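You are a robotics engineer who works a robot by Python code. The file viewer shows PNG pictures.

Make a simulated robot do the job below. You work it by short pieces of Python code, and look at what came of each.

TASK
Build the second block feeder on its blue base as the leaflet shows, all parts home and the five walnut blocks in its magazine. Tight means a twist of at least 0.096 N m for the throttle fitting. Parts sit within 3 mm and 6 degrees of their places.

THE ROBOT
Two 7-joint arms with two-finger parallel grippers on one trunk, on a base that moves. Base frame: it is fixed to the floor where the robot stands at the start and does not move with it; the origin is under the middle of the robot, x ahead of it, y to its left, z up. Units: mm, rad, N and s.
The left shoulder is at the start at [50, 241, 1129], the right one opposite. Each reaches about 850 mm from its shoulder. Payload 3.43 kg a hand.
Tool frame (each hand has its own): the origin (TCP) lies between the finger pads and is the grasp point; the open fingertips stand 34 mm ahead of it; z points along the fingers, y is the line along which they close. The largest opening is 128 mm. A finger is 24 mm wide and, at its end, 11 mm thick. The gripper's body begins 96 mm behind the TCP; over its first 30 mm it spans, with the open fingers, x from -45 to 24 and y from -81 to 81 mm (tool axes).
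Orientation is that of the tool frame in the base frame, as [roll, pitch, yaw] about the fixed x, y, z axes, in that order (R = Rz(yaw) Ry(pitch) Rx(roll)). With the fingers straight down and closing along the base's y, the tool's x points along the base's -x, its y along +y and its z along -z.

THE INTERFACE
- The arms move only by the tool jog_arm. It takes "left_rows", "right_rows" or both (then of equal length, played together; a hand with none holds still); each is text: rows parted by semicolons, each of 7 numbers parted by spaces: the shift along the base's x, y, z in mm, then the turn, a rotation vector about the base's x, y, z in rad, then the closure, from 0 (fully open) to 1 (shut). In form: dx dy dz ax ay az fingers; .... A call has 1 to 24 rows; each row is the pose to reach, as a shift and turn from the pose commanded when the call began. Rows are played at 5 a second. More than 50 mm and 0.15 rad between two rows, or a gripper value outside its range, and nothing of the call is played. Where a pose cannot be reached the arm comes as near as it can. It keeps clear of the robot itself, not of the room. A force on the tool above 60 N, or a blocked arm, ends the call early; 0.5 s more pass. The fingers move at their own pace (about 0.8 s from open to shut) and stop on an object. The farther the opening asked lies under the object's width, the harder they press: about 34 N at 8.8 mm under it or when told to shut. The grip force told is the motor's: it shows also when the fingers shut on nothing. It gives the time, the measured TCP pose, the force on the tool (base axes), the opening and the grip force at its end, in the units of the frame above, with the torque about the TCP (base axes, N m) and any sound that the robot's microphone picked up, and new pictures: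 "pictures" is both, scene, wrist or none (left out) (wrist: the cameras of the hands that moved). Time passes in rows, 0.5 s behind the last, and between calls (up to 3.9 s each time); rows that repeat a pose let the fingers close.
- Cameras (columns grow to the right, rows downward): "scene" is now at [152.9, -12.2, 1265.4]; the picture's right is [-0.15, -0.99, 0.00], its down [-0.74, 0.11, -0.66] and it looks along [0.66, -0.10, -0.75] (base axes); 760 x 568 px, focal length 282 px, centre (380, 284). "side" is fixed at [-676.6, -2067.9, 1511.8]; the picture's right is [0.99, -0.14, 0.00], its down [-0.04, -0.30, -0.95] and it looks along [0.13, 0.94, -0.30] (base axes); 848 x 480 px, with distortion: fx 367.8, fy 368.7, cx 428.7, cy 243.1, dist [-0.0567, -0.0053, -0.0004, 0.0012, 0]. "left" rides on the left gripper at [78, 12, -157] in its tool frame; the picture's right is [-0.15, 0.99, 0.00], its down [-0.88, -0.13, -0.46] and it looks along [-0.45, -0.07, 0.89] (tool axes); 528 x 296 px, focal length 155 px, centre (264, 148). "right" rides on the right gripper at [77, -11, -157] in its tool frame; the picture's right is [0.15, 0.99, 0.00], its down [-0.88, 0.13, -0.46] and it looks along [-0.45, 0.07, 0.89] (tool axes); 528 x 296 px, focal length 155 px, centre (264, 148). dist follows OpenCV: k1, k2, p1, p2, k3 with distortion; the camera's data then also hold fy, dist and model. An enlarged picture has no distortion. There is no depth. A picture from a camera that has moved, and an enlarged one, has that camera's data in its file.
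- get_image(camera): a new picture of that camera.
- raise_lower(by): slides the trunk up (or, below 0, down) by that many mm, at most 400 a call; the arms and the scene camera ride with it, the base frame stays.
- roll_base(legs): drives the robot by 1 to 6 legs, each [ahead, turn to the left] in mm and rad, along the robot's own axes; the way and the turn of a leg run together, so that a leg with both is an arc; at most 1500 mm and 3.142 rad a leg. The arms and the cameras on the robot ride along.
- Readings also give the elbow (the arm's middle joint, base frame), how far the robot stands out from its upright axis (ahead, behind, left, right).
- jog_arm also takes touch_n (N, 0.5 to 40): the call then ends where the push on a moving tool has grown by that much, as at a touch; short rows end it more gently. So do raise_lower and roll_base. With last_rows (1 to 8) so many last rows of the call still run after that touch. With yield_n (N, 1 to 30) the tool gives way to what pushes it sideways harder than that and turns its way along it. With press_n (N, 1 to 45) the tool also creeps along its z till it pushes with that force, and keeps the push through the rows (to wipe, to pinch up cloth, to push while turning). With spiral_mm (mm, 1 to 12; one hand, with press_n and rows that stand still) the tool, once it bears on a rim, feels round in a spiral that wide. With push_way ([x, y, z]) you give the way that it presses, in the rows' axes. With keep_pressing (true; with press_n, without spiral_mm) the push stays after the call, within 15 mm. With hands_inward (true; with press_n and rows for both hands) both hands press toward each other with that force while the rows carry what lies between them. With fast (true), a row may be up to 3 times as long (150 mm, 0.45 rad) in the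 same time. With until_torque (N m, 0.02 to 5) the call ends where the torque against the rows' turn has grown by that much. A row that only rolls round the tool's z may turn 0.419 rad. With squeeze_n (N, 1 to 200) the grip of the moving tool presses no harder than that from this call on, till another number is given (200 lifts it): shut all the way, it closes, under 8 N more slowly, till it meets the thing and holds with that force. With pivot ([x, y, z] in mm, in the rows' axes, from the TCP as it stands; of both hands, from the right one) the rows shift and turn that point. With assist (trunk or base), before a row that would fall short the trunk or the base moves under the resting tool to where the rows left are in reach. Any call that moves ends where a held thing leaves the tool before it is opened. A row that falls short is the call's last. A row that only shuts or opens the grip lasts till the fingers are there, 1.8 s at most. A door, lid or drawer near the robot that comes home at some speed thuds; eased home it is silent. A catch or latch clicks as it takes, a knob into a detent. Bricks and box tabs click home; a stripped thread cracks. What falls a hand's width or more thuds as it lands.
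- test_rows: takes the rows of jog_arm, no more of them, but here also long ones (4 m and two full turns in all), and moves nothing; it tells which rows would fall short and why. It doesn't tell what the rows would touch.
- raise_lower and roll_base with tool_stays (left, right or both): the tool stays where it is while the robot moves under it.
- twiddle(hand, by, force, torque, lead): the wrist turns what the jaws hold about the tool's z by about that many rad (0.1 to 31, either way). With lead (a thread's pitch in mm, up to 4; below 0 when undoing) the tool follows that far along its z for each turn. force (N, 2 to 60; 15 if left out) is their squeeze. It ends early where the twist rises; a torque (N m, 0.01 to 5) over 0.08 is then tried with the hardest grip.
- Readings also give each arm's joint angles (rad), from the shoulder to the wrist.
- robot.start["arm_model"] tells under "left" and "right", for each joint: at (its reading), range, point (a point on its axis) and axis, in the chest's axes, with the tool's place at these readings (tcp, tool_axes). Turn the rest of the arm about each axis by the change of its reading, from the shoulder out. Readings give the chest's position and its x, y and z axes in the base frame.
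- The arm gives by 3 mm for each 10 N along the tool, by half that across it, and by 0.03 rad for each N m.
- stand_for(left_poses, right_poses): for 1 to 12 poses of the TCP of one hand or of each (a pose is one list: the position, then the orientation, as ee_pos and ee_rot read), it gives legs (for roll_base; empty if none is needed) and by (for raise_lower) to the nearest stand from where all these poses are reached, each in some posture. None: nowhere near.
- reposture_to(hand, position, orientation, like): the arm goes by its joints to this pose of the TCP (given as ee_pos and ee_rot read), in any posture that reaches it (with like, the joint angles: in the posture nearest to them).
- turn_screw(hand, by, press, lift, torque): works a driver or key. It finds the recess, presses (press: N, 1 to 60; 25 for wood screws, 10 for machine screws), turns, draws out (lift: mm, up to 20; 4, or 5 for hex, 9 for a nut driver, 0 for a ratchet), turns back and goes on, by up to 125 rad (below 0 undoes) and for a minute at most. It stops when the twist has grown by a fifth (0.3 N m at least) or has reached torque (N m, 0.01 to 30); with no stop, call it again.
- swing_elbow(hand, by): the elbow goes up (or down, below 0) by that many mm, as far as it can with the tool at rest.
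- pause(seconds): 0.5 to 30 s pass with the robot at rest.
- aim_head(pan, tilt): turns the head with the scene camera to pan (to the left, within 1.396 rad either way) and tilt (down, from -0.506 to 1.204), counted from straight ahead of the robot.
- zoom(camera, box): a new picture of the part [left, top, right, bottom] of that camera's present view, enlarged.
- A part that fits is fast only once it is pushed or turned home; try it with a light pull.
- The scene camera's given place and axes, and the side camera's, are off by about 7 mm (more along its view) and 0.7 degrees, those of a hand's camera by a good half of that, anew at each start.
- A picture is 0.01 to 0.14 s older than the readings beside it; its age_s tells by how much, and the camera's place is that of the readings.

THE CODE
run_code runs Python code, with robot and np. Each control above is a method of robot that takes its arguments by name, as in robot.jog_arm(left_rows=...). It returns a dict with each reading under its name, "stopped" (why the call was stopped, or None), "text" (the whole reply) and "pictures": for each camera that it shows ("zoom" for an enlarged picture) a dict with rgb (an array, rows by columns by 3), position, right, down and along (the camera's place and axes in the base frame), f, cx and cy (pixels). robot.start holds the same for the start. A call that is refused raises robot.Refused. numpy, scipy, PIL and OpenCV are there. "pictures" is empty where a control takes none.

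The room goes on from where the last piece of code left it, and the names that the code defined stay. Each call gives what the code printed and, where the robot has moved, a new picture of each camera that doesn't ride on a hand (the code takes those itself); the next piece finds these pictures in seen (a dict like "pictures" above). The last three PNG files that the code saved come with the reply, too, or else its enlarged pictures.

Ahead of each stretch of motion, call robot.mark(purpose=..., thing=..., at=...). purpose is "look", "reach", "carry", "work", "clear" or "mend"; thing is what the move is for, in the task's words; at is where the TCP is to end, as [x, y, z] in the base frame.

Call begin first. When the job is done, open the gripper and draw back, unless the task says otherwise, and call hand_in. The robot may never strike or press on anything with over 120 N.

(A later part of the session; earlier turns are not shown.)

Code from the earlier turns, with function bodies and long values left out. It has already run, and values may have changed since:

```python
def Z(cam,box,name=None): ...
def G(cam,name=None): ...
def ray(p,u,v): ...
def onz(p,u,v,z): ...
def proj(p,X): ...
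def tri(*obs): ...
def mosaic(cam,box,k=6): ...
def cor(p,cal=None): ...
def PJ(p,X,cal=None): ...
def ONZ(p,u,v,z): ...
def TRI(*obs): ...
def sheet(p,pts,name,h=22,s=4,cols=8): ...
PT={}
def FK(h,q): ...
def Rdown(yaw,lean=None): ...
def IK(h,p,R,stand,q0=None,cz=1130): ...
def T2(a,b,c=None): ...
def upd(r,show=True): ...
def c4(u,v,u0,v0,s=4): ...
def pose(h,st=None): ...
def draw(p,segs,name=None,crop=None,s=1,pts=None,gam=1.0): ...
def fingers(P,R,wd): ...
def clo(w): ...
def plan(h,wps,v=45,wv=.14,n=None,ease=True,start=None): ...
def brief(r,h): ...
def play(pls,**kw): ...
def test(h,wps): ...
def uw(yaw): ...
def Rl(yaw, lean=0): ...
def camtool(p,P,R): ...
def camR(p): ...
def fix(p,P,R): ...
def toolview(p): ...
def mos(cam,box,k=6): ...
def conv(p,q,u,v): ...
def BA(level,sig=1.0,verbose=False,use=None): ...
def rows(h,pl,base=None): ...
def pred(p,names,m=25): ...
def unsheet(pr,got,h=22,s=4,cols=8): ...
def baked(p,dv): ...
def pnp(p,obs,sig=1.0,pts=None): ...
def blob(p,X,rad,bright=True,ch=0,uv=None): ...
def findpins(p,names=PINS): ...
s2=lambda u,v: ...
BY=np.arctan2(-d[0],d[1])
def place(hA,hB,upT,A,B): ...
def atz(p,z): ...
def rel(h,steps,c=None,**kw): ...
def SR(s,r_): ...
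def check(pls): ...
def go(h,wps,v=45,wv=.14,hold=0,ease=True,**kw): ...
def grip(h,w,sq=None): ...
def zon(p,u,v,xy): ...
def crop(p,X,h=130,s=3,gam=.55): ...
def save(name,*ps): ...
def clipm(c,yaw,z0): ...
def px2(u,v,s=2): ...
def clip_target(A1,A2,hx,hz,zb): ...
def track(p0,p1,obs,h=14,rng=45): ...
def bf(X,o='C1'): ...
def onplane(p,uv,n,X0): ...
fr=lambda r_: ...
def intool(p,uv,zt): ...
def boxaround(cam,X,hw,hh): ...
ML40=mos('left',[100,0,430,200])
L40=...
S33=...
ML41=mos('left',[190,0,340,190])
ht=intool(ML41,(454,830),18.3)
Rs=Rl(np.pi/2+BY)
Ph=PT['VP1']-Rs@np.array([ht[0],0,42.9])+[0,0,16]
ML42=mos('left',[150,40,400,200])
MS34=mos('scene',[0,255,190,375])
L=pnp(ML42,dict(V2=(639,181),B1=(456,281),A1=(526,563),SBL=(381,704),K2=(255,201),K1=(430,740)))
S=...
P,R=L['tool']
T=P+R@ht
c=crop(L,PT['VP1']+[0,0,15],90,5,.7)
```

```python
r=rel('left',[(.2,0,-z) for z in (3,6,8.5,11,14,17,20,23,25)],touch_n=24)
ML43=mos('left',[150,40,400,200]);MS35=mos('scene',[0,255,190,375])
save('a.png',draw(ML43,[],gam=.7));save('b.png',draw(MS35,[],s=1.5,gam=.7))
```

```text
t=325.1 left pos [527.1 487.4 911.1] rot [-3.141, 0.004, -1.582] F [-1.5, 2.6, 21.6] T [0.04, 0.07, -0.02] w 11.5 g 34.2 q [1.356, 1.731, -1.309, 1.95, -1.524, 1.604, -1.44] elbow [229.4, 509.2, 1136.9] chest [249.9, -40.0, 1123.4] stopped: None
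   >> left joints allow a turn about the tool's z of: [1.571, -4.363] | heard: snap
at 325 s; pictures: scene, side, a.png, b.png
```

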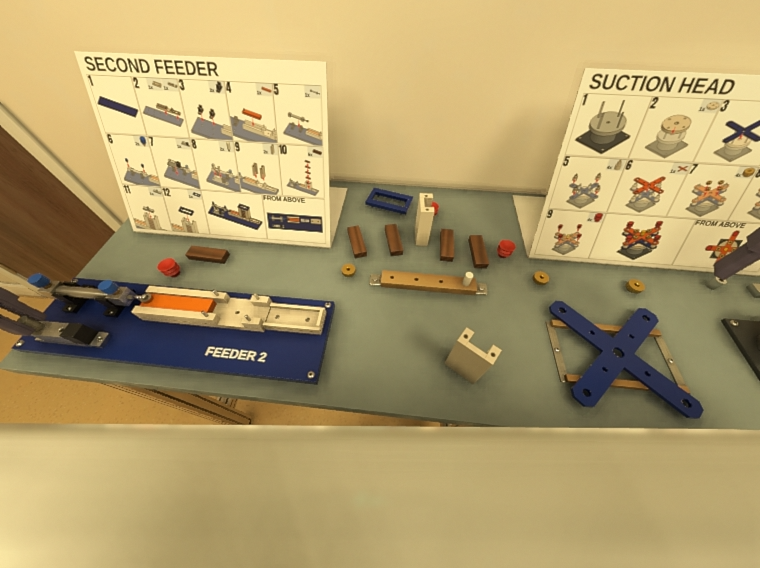

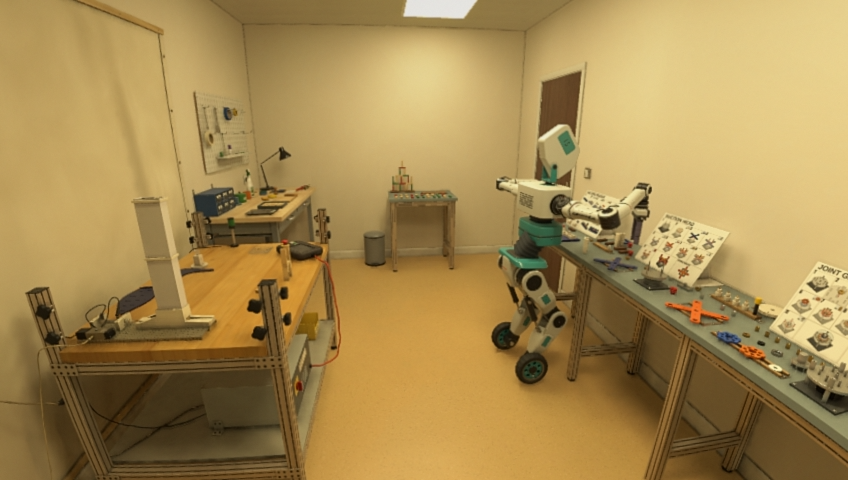

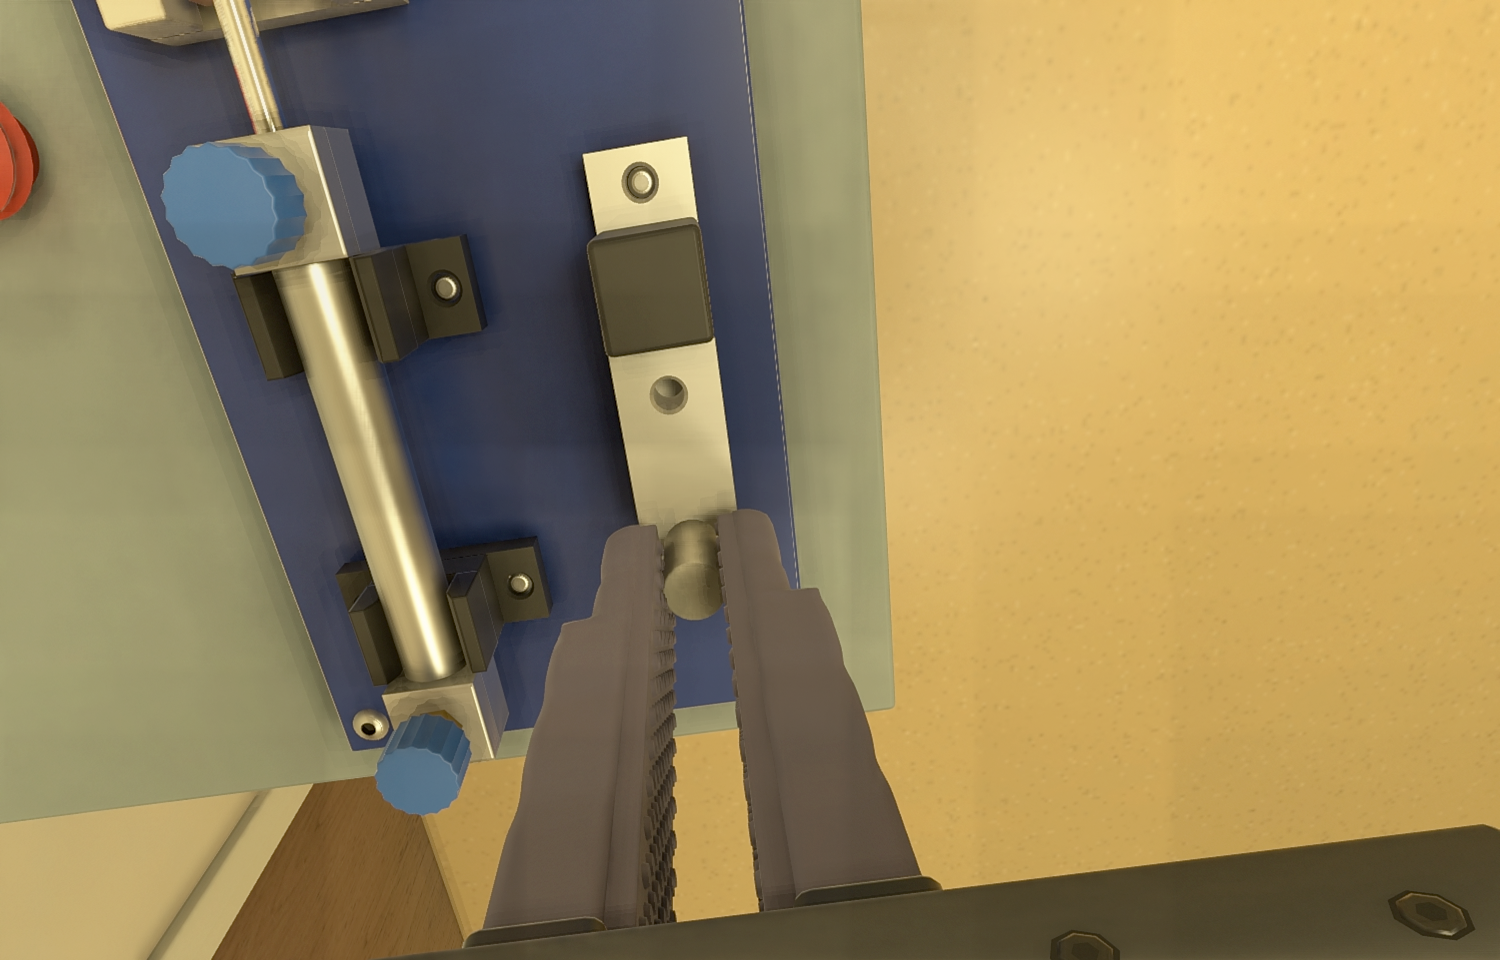

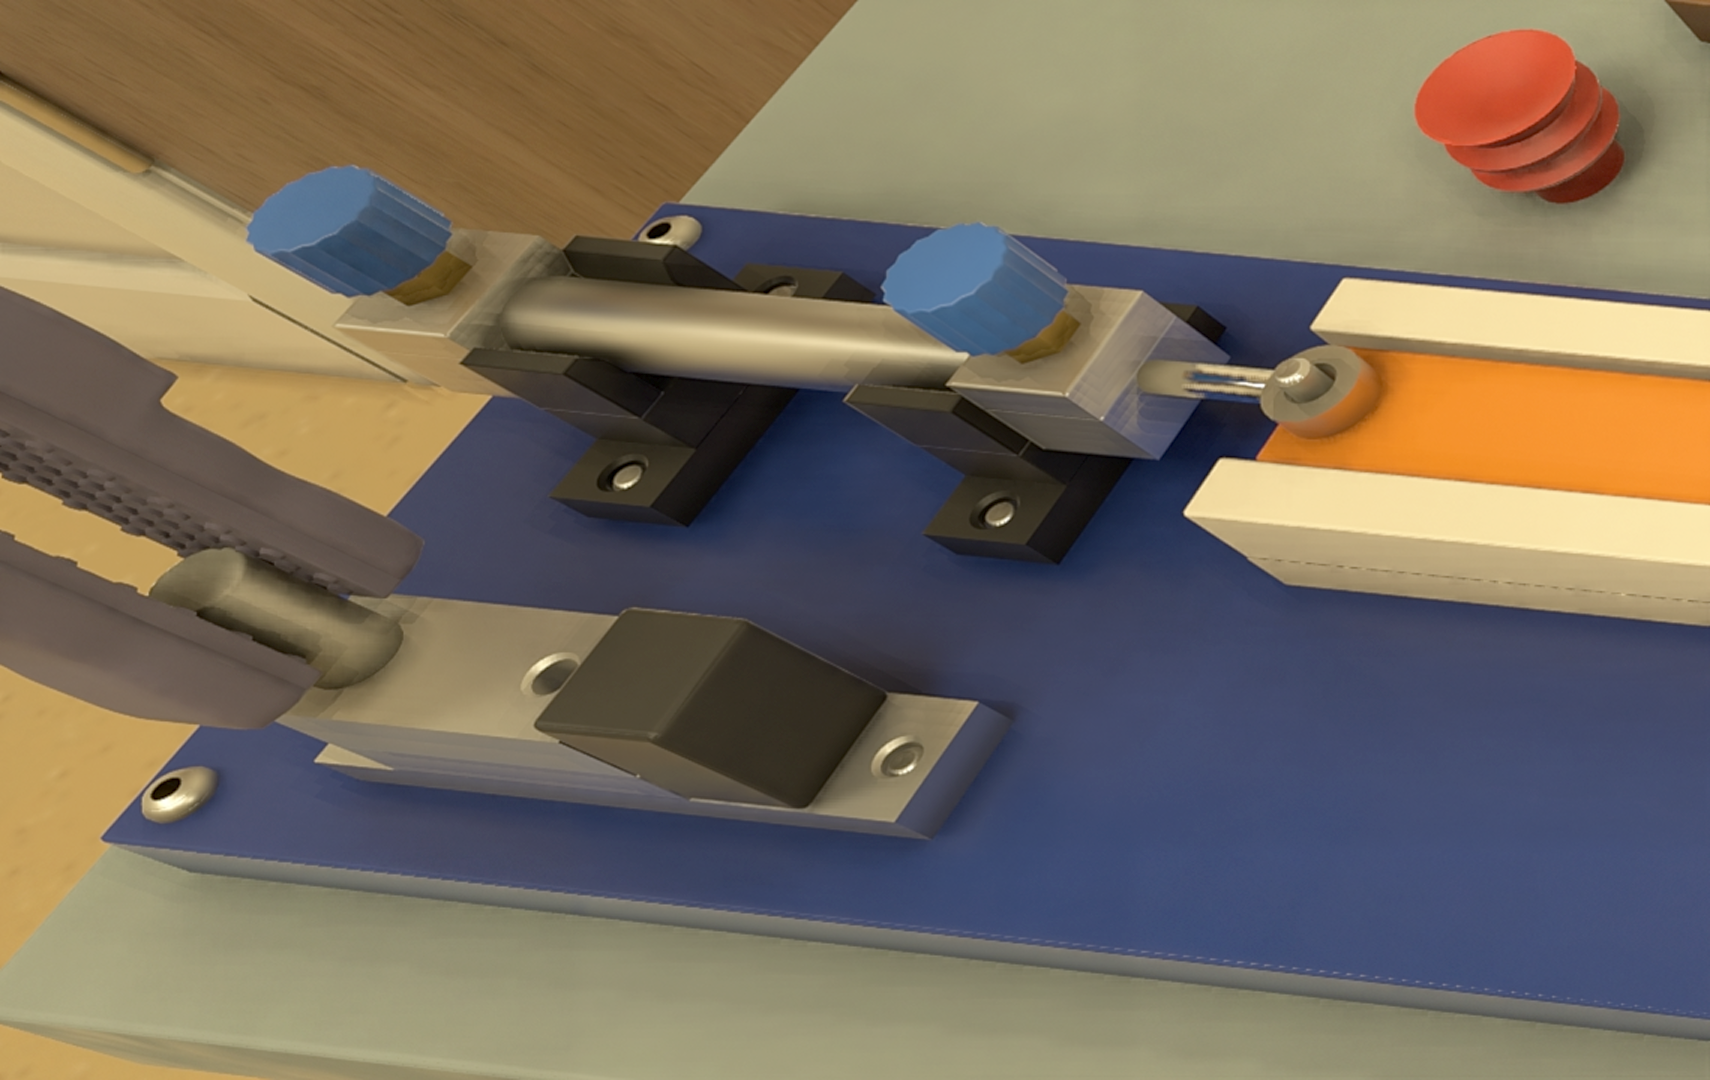

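```python
robot.mark(purpose='clear',thing='first silencer',at=[527,488,945])
rel('left',[(0,0,4),(0,0,8.5)])
rel('left',[(0,0,0)],c=clo(28))
P,R=pose('left')
Pg=atz(PT['w2']+[0,2,0],879.5)
robot.mark(purpose='reach',thing='second silencer',at=Pg.tolist())
r=go('left',[(atz(P,945),None,clo(28)),(atz(P*.87+Pg*.13,965),Rs,clo(30)),(atz(P*.07+Pg*.93,950),Rs,clo(30)),(atz(Pg,915),Rs,clo(30)),(Pg,Rs,clo(30))],v=45)
ML44=mos('left',[100,0,430,200]);MS36=mos('scene',[330,170,530,310])
save('a.png',draw(ML44,[],gam=.7,s=.9));save('b.png',draw(MS36,[],s=1.3,gam=.7))
```

```text
t=325.8 left pos [527.3 487.5 911.1] rot [3.139, 0.002, -1.584] F [-0.2, 2.4, 2.0] T [0.02, -0.07, -0.03] w 11.5 g 33.6 q [1.356, 1.728, -1.302, 1.95, -1.52, 1.613, -1.44] elbow [228.2, 511.2, 1133.1] chest [250.7, -39.0, 1122.0] stopped: None
   >> left joints allow a turn about the tool's z of: [1.571, -4.363]
t=326.6 left pos [525.6 486.5 909. ] rot [3.137, 0.002, -1.584] F [0.6, 0.5, -0.4] T [0.0, -0.03, 0.02] w 27.6 g 0.1 q [1.353, 1.73, -1.304, 1.953, -1.522, 1.609, -1.436] elbow [227.2, 509.5, 1135.2] chest [250.8, -39.0, 1122.3] stopped: None
   >> left joints allow a turn about the tool's z of: [1.571, -4.363]
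t=331.2 left pos [ 688.9 -159.8  880.2] rot [3.14, -0.008, -1.59] F [0.6, -0.8, -0.5] T [0.0, 0.0, 0.0] w 29.7 g 0.1 q [1.515, -0.286, -1.539, 1.061, -1.639, 1.58, -0.326] elbow [582.1, 124.2, 1112.2] chest [250.8, -40.4, 1128.8] stopped: None
   >> left joints allow a turn about the tool's z of: [2.618, -3.316]
   err [ 1.02 -0.39  0.7 ] [-7.97  1.74 -1.87] rows 20
at 331 s; pictures: scene, side, a.png, b.png
```

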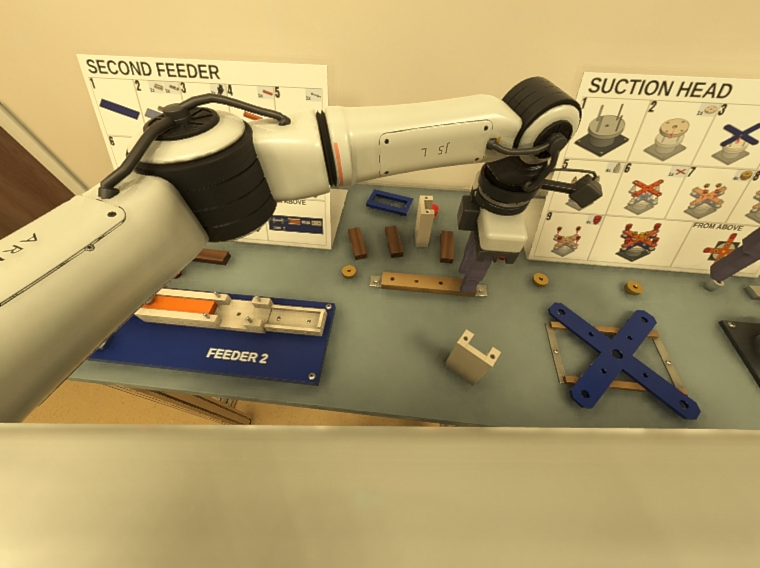

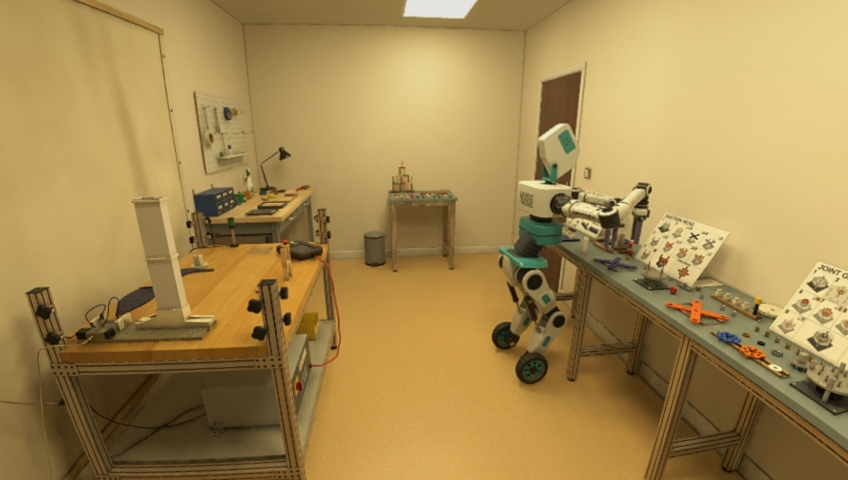

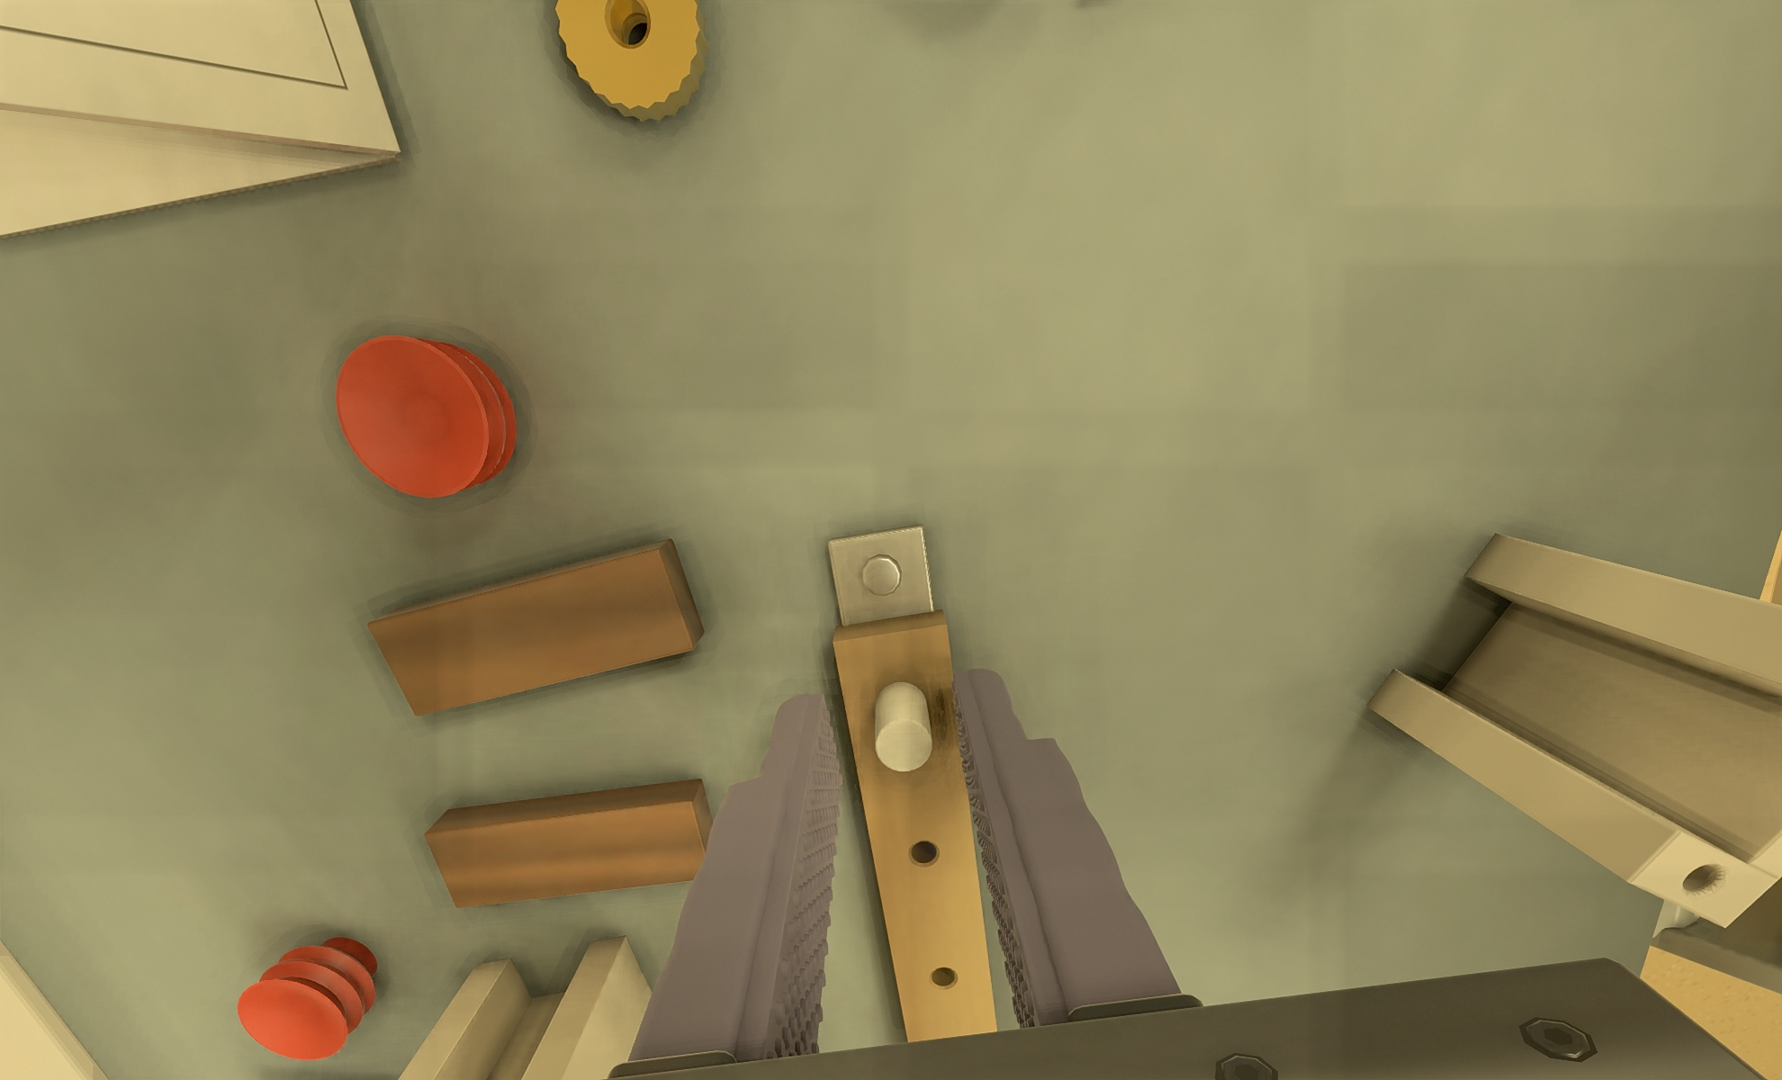

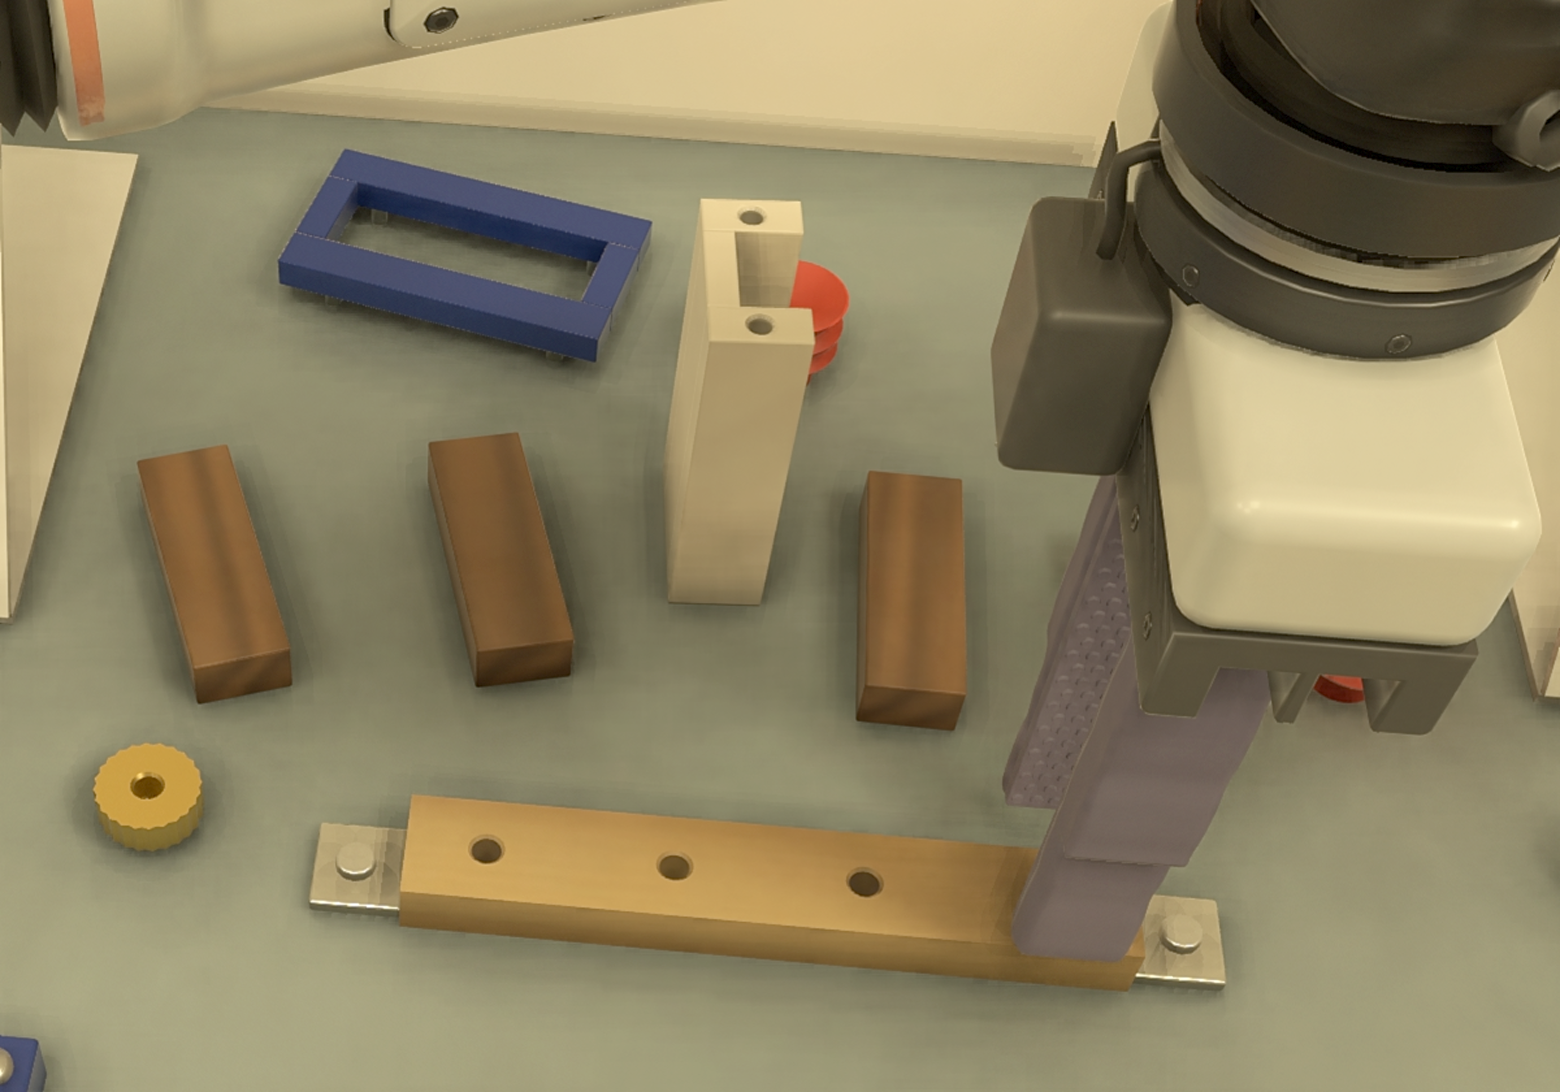

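```python
PT['rs2']=TRI((L40,*px2(796,118,.9)),(S33,*px2(1182,929,1.3)))[0];print(PT['rs2'])
PT['rh3']=atz(PT['w1'],835.2);PT['rh1'][2]=PT['rh2'][2]=835.2
L44=L=pnp(ML44,{k:px2(*v,.9) for k,v in dict(w2=(904,744),rs2=(881,574),rh3=(944,977),rh2=(924,852),col1a=(1704,879)).items()})
P,R=L['tool'];q=R.T@(PT['w2']-P);print(P,q)
if abs(q[1])>.7: rel('left',[tuple(R[:,1]*q[1]+[0,0,-.7])])
grip('left',0)
ML45=mos('left',[190,60,340,190])
save('a.png',draw(ML45,[],gam=.7,s=1))
```

```text
[ 687.69 -192.44  826.02]
pnp left dv [-0.54 -0.15  0.67] [-1.31 -0.59 -1.46] res {'w2': [0.0, -0.6], 'rs2': [-0.4, -0.1], 'rh3': [-0.3, 1.2], 'rh2': [1.0, 1.0], 'col1a': [-0.3, -0.7]}
[ 690.1  -159.26  879.21] [ 2.04  2.19 19.02]
t=331.7 left pos [ 686.4 -158.6  881.4] rot [3.14, -0.008, -1.59] F [-0.4, 0.5, 0.6] T [-0.01, 0.0, 0.01] w 29.7 g 0.0 q [1.515, -0.279, -1.539, 1.079, -1.639, 1.58, -0.316] elbow [577.7, 125.6, 1112.1] chest [250.8, -40.3, 1128.8] stopped: None
   >> left joints allow a turn about the tool's z of: [2.618, -3.316]
t=332.7 left pos [ 686.9 -158.4  879.5] rot [3.14, -0.008, -1.59] F [0.3, 0.6, 0.1] T [-0.02, 0.01, 0.01] w 11.6 g 33.5 q [1.515, -0.278, -1.539, 1.08, -1.639, 1.58, -0.314] elbow [578.0, 126.7, 1115.0] chest [250.8, -40.4, 1128.8] stopped: None
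   >> left joints allow a turn about the tool's z of: [2.618, -3.316]
at 333 s; pictures: scene, side, a.png
```

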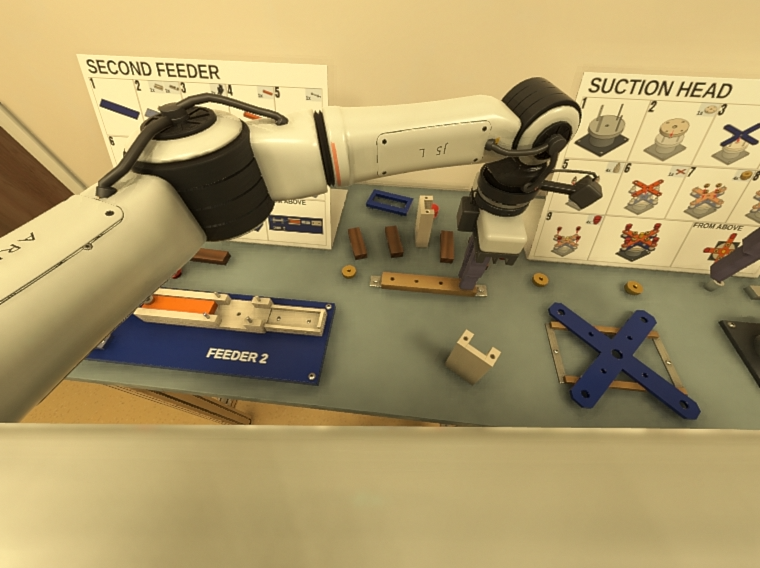

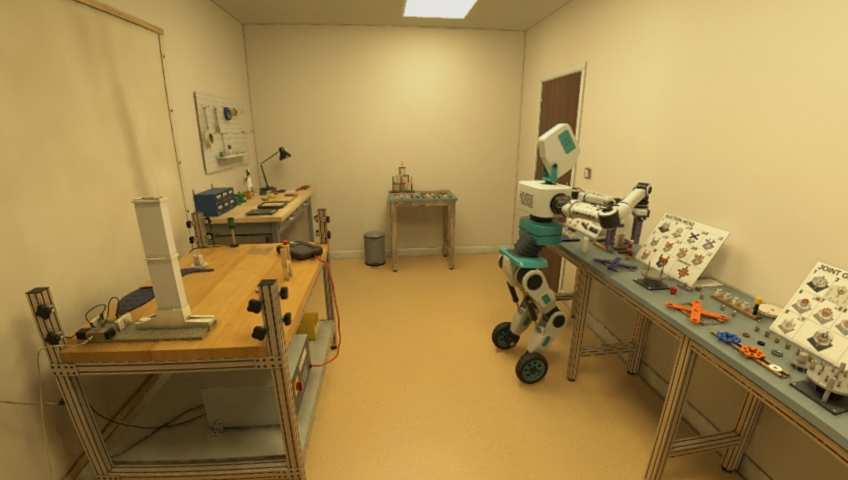

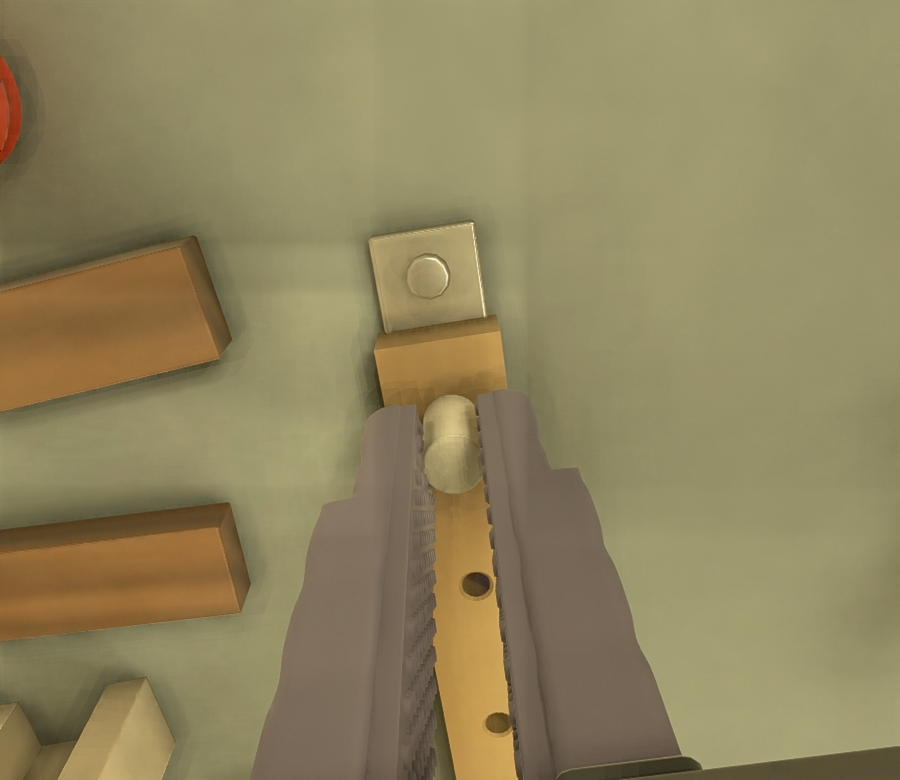

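```python
ht=intool(ML45,(454,464),19.3);print(ht)
PT['VP1']=np.array([526.75,486.9,867.]);PT['VP2']=np.array([526.25,452.6,867.])
P,R=pose('left');Rs2=R.copy()
Ph=PT['VP2']-Rs2@ht+[0,0,24.6+17]
robot.mark(purpose='carry',thing='second silencer',at=(Ph-[0,0,17]).tolist())
r=go('left',[(atz(P,893),None,None),(atz(P,925),None,None),(atz(P*.9+Ph*.1,975),Rs2,None),(atz(P*.07+Ph*.93,968),Rs2,None),(Ph,Rs2,None)],v=42)
ML46=mos('left',[150,40,400,200]);MS37=mos('scene',[0,255,190,375])
save('a.png',draw(ML46,[],gam=.7));save('b.png',draw(MS37,[],s=1.5,gam=.7))
```

```text
[ 2.71  0.12 19.3 ]
t=336.9 left pos [524.2 455.7 927.4] rot [-3.14, -0.005, -1.59] F [0.1, -0.9, -0.9] T [-0.01, 0.0, -0.06] w 11.6 g 34.0 q [1.497, 1.716, -1.372, 2.042, -1.499, 1.677, -1.34] elbow [229.9, 514.4, 1126.8] chest [250.5, -39.5, 1123.9] stopped: None
   >> left joints allow a turn about the tool's z of: [1.571, -4.189]
   err [-2.26  0.24 -0.48] [ 2.94 -3.24  0.02] rows 19
at 337 s; pictures: scene, side, a.png, b.png
```

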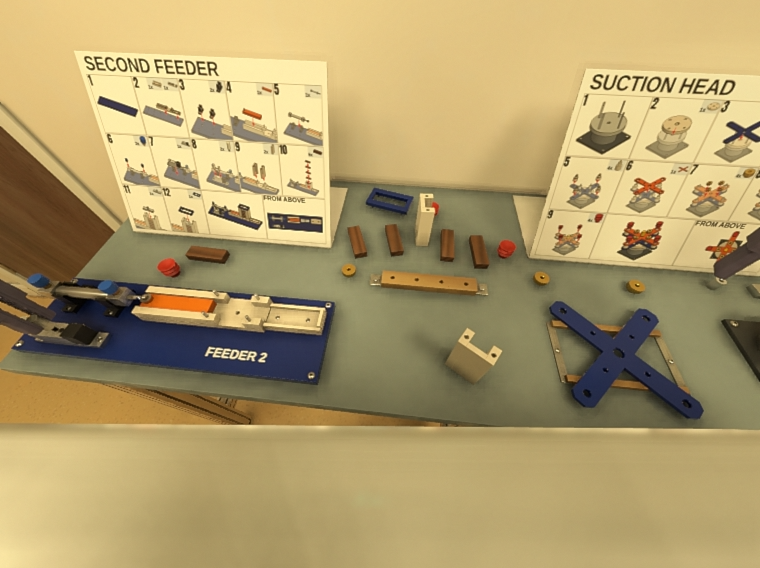

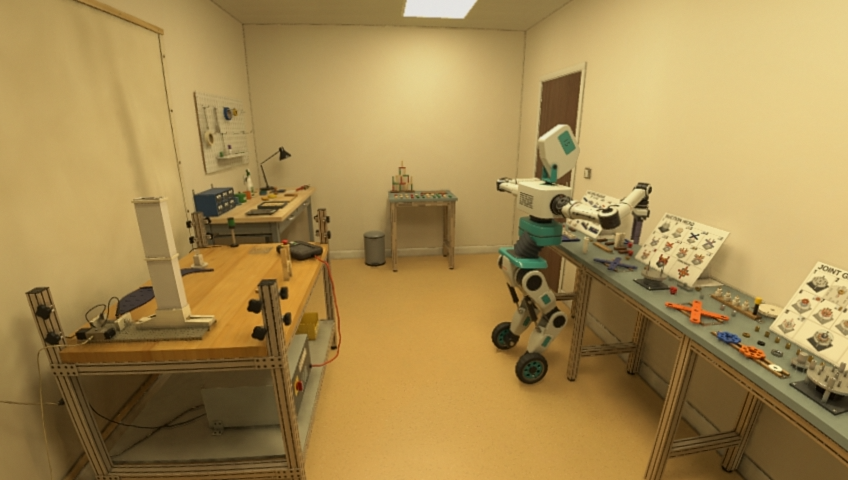

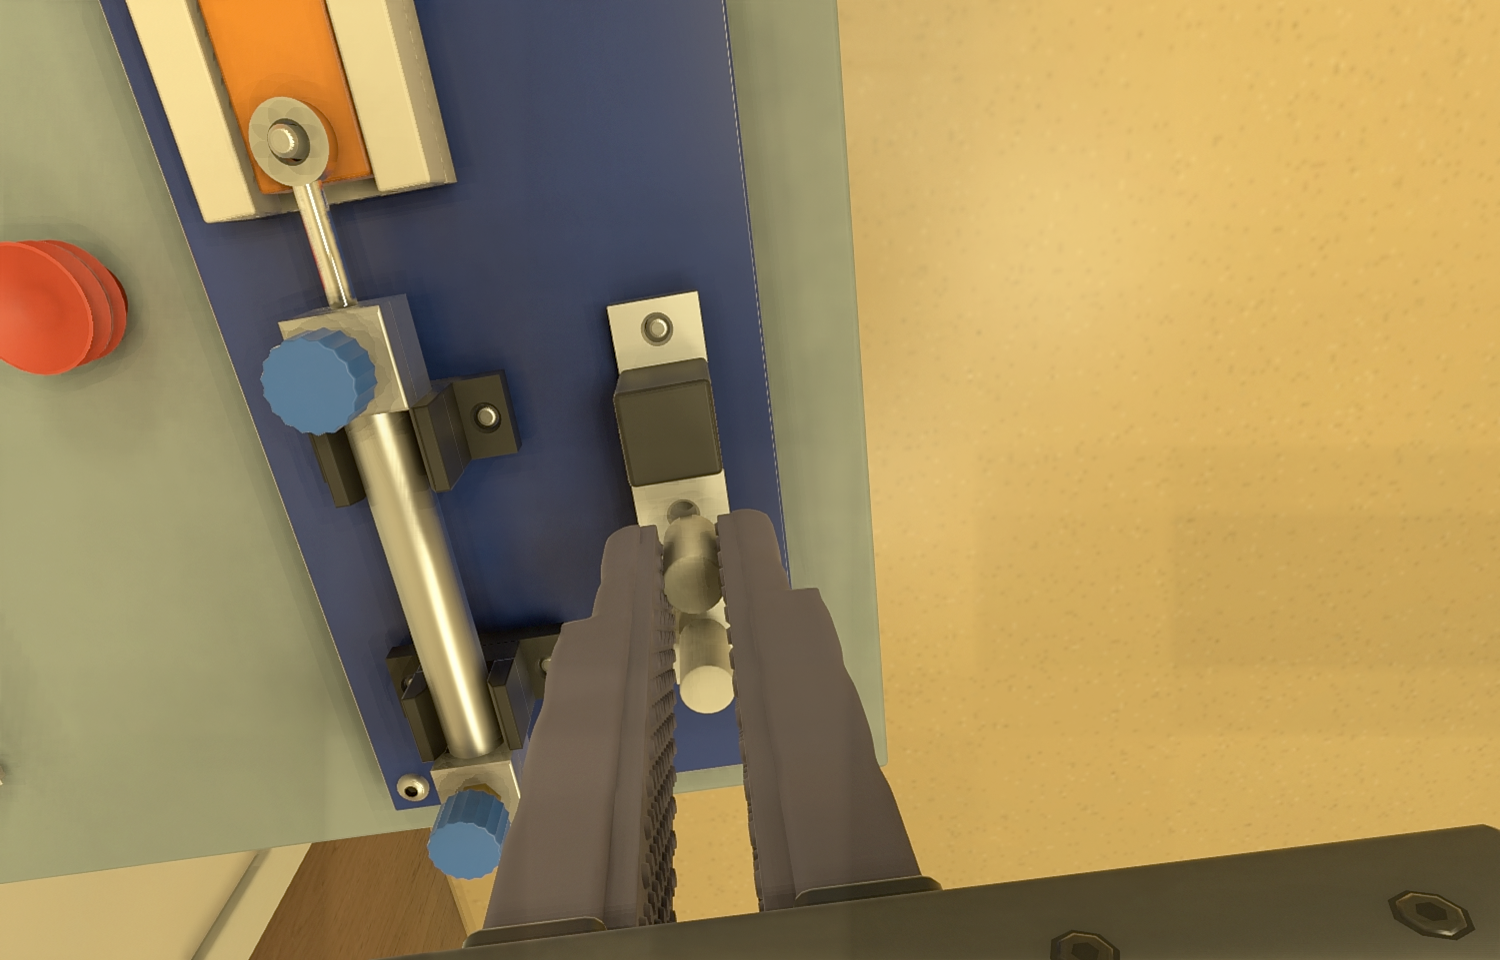

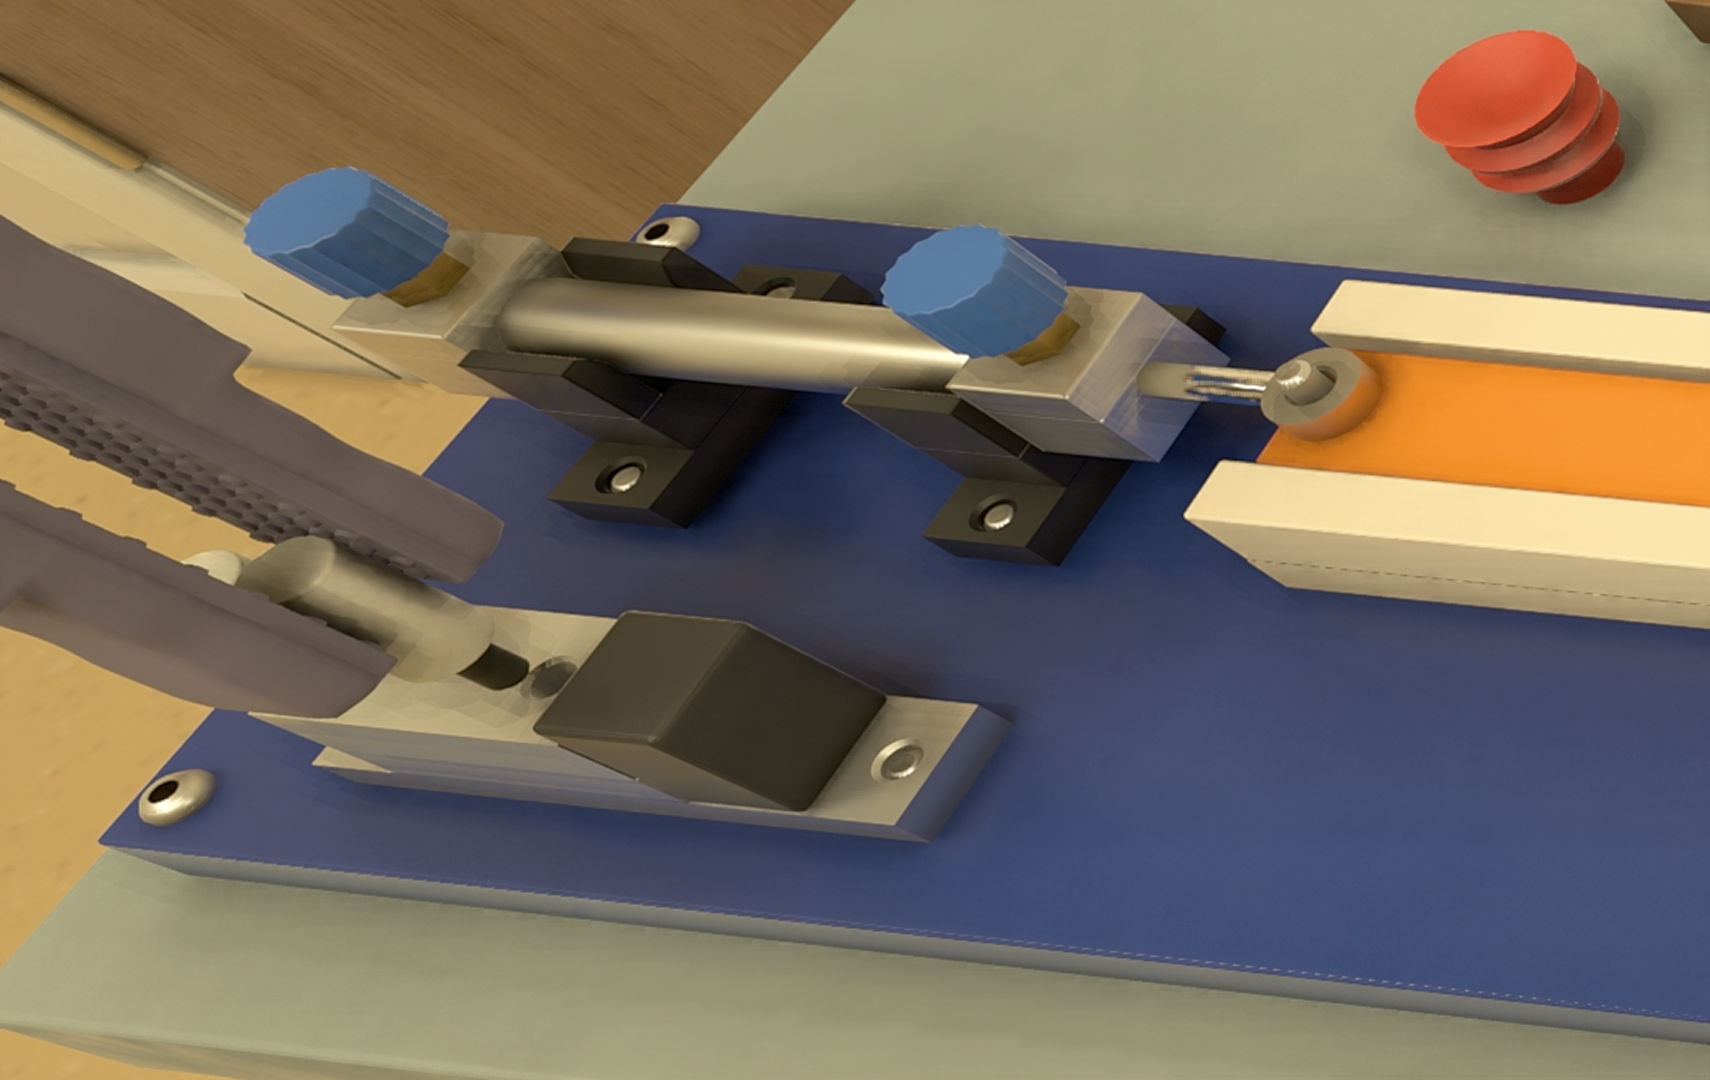

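```python
L=pnp(ML46,dict(V2=(657,328),B1=(486,416),SBL=(412,791),K2=(311,386),K1=(464,851),VP2=(683,514)))
S=pnp(MS37,{k:px2(*v,1.5) for k,v in dict(A1=(625,479),B1=(999,516),SFL=(163,793),SBL=(657,231),K2=(946,271),K1=(314,212),V2=(901,762)).items()})
P,R=L['tool'];print(P,P+R@ht)
T=TRI((L,693,584),(S,*px2(287,570,1.5)));print('top',T);T=T[0]
print('vp2',TRI((L,683,514),(S,*px2(551,678,1.5))))
print('tip',zon(S,*px2(504,671,1.5),T[:2]))
print('first top',ONZ(L,707,689,891.6))
```

```text
pnp left dv [-0.09  0.49 -0.02] [-0.13  0.23  0.93] res {'V2': [0.6, -0.2], 'B1': [1.6, 0.2], 'SBL': [-0.5, 0.4], 'K2': [-1.2, 0.2], 'K1': [-0.3, -1.7], 'VP2': [0.1, 0.9]}
pnp scene dv [ 2.11  0.11 -0.48] [ 0.03 -0.57  0.45] res {'A1': [2.3, 0.6], 'B1': [0.4, 1.0], 'SFL': [-1.2, -2.0], 'SBL': [-0.9, 0.5], 'K2': [-0.3, -0.6], 'K1': [-0.8, -1.2], 'V2': [1.8, 1.6]}
[524.64 456.36 927.48] [524.47 453.54 908.2 ]
top (array([524.82, 453.74, 907.53]), [0.1, 0.1])
vp2 (array([526.21, 452.37, 867.05]), [0.0, 0.0])
tip [524.68 453.78 872.65]
first top [526.8  487.62 891.6 ]
at 337 s; pictures: none, as the robot has not moved
```

```python
r=rel('left',[(1.45,-1.05,-z) for z in (1.5,3.5,6,8.5,11,14,17,20,23,24.5)],touch_n=24)
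MS38=mos('scene',[0,255,190,375])
save('b.png',draw(MS38,[],s=1.5,gam=.7))
```

```text
t=339.2 left pos [526.8 454.7 913.1] rot [3.141, -0.001, -1.592] F [-5.1, 1.2, 21.7] T [-0.05, 0.2, -0.02] w 11.6 g 34.1 q [1.464, 1.71, -1.396, 2.042, -1.522, 1.628, -1.337] elbow [235.8, 512.2, 1130.6] chest [250.6, -40.8, 1124.3] stopped: None
   >> left joints allow a turn about the tool's z of: [1.571, -4.189] | heard: snap
at 339 s; pictures: scene, side, b.png
```

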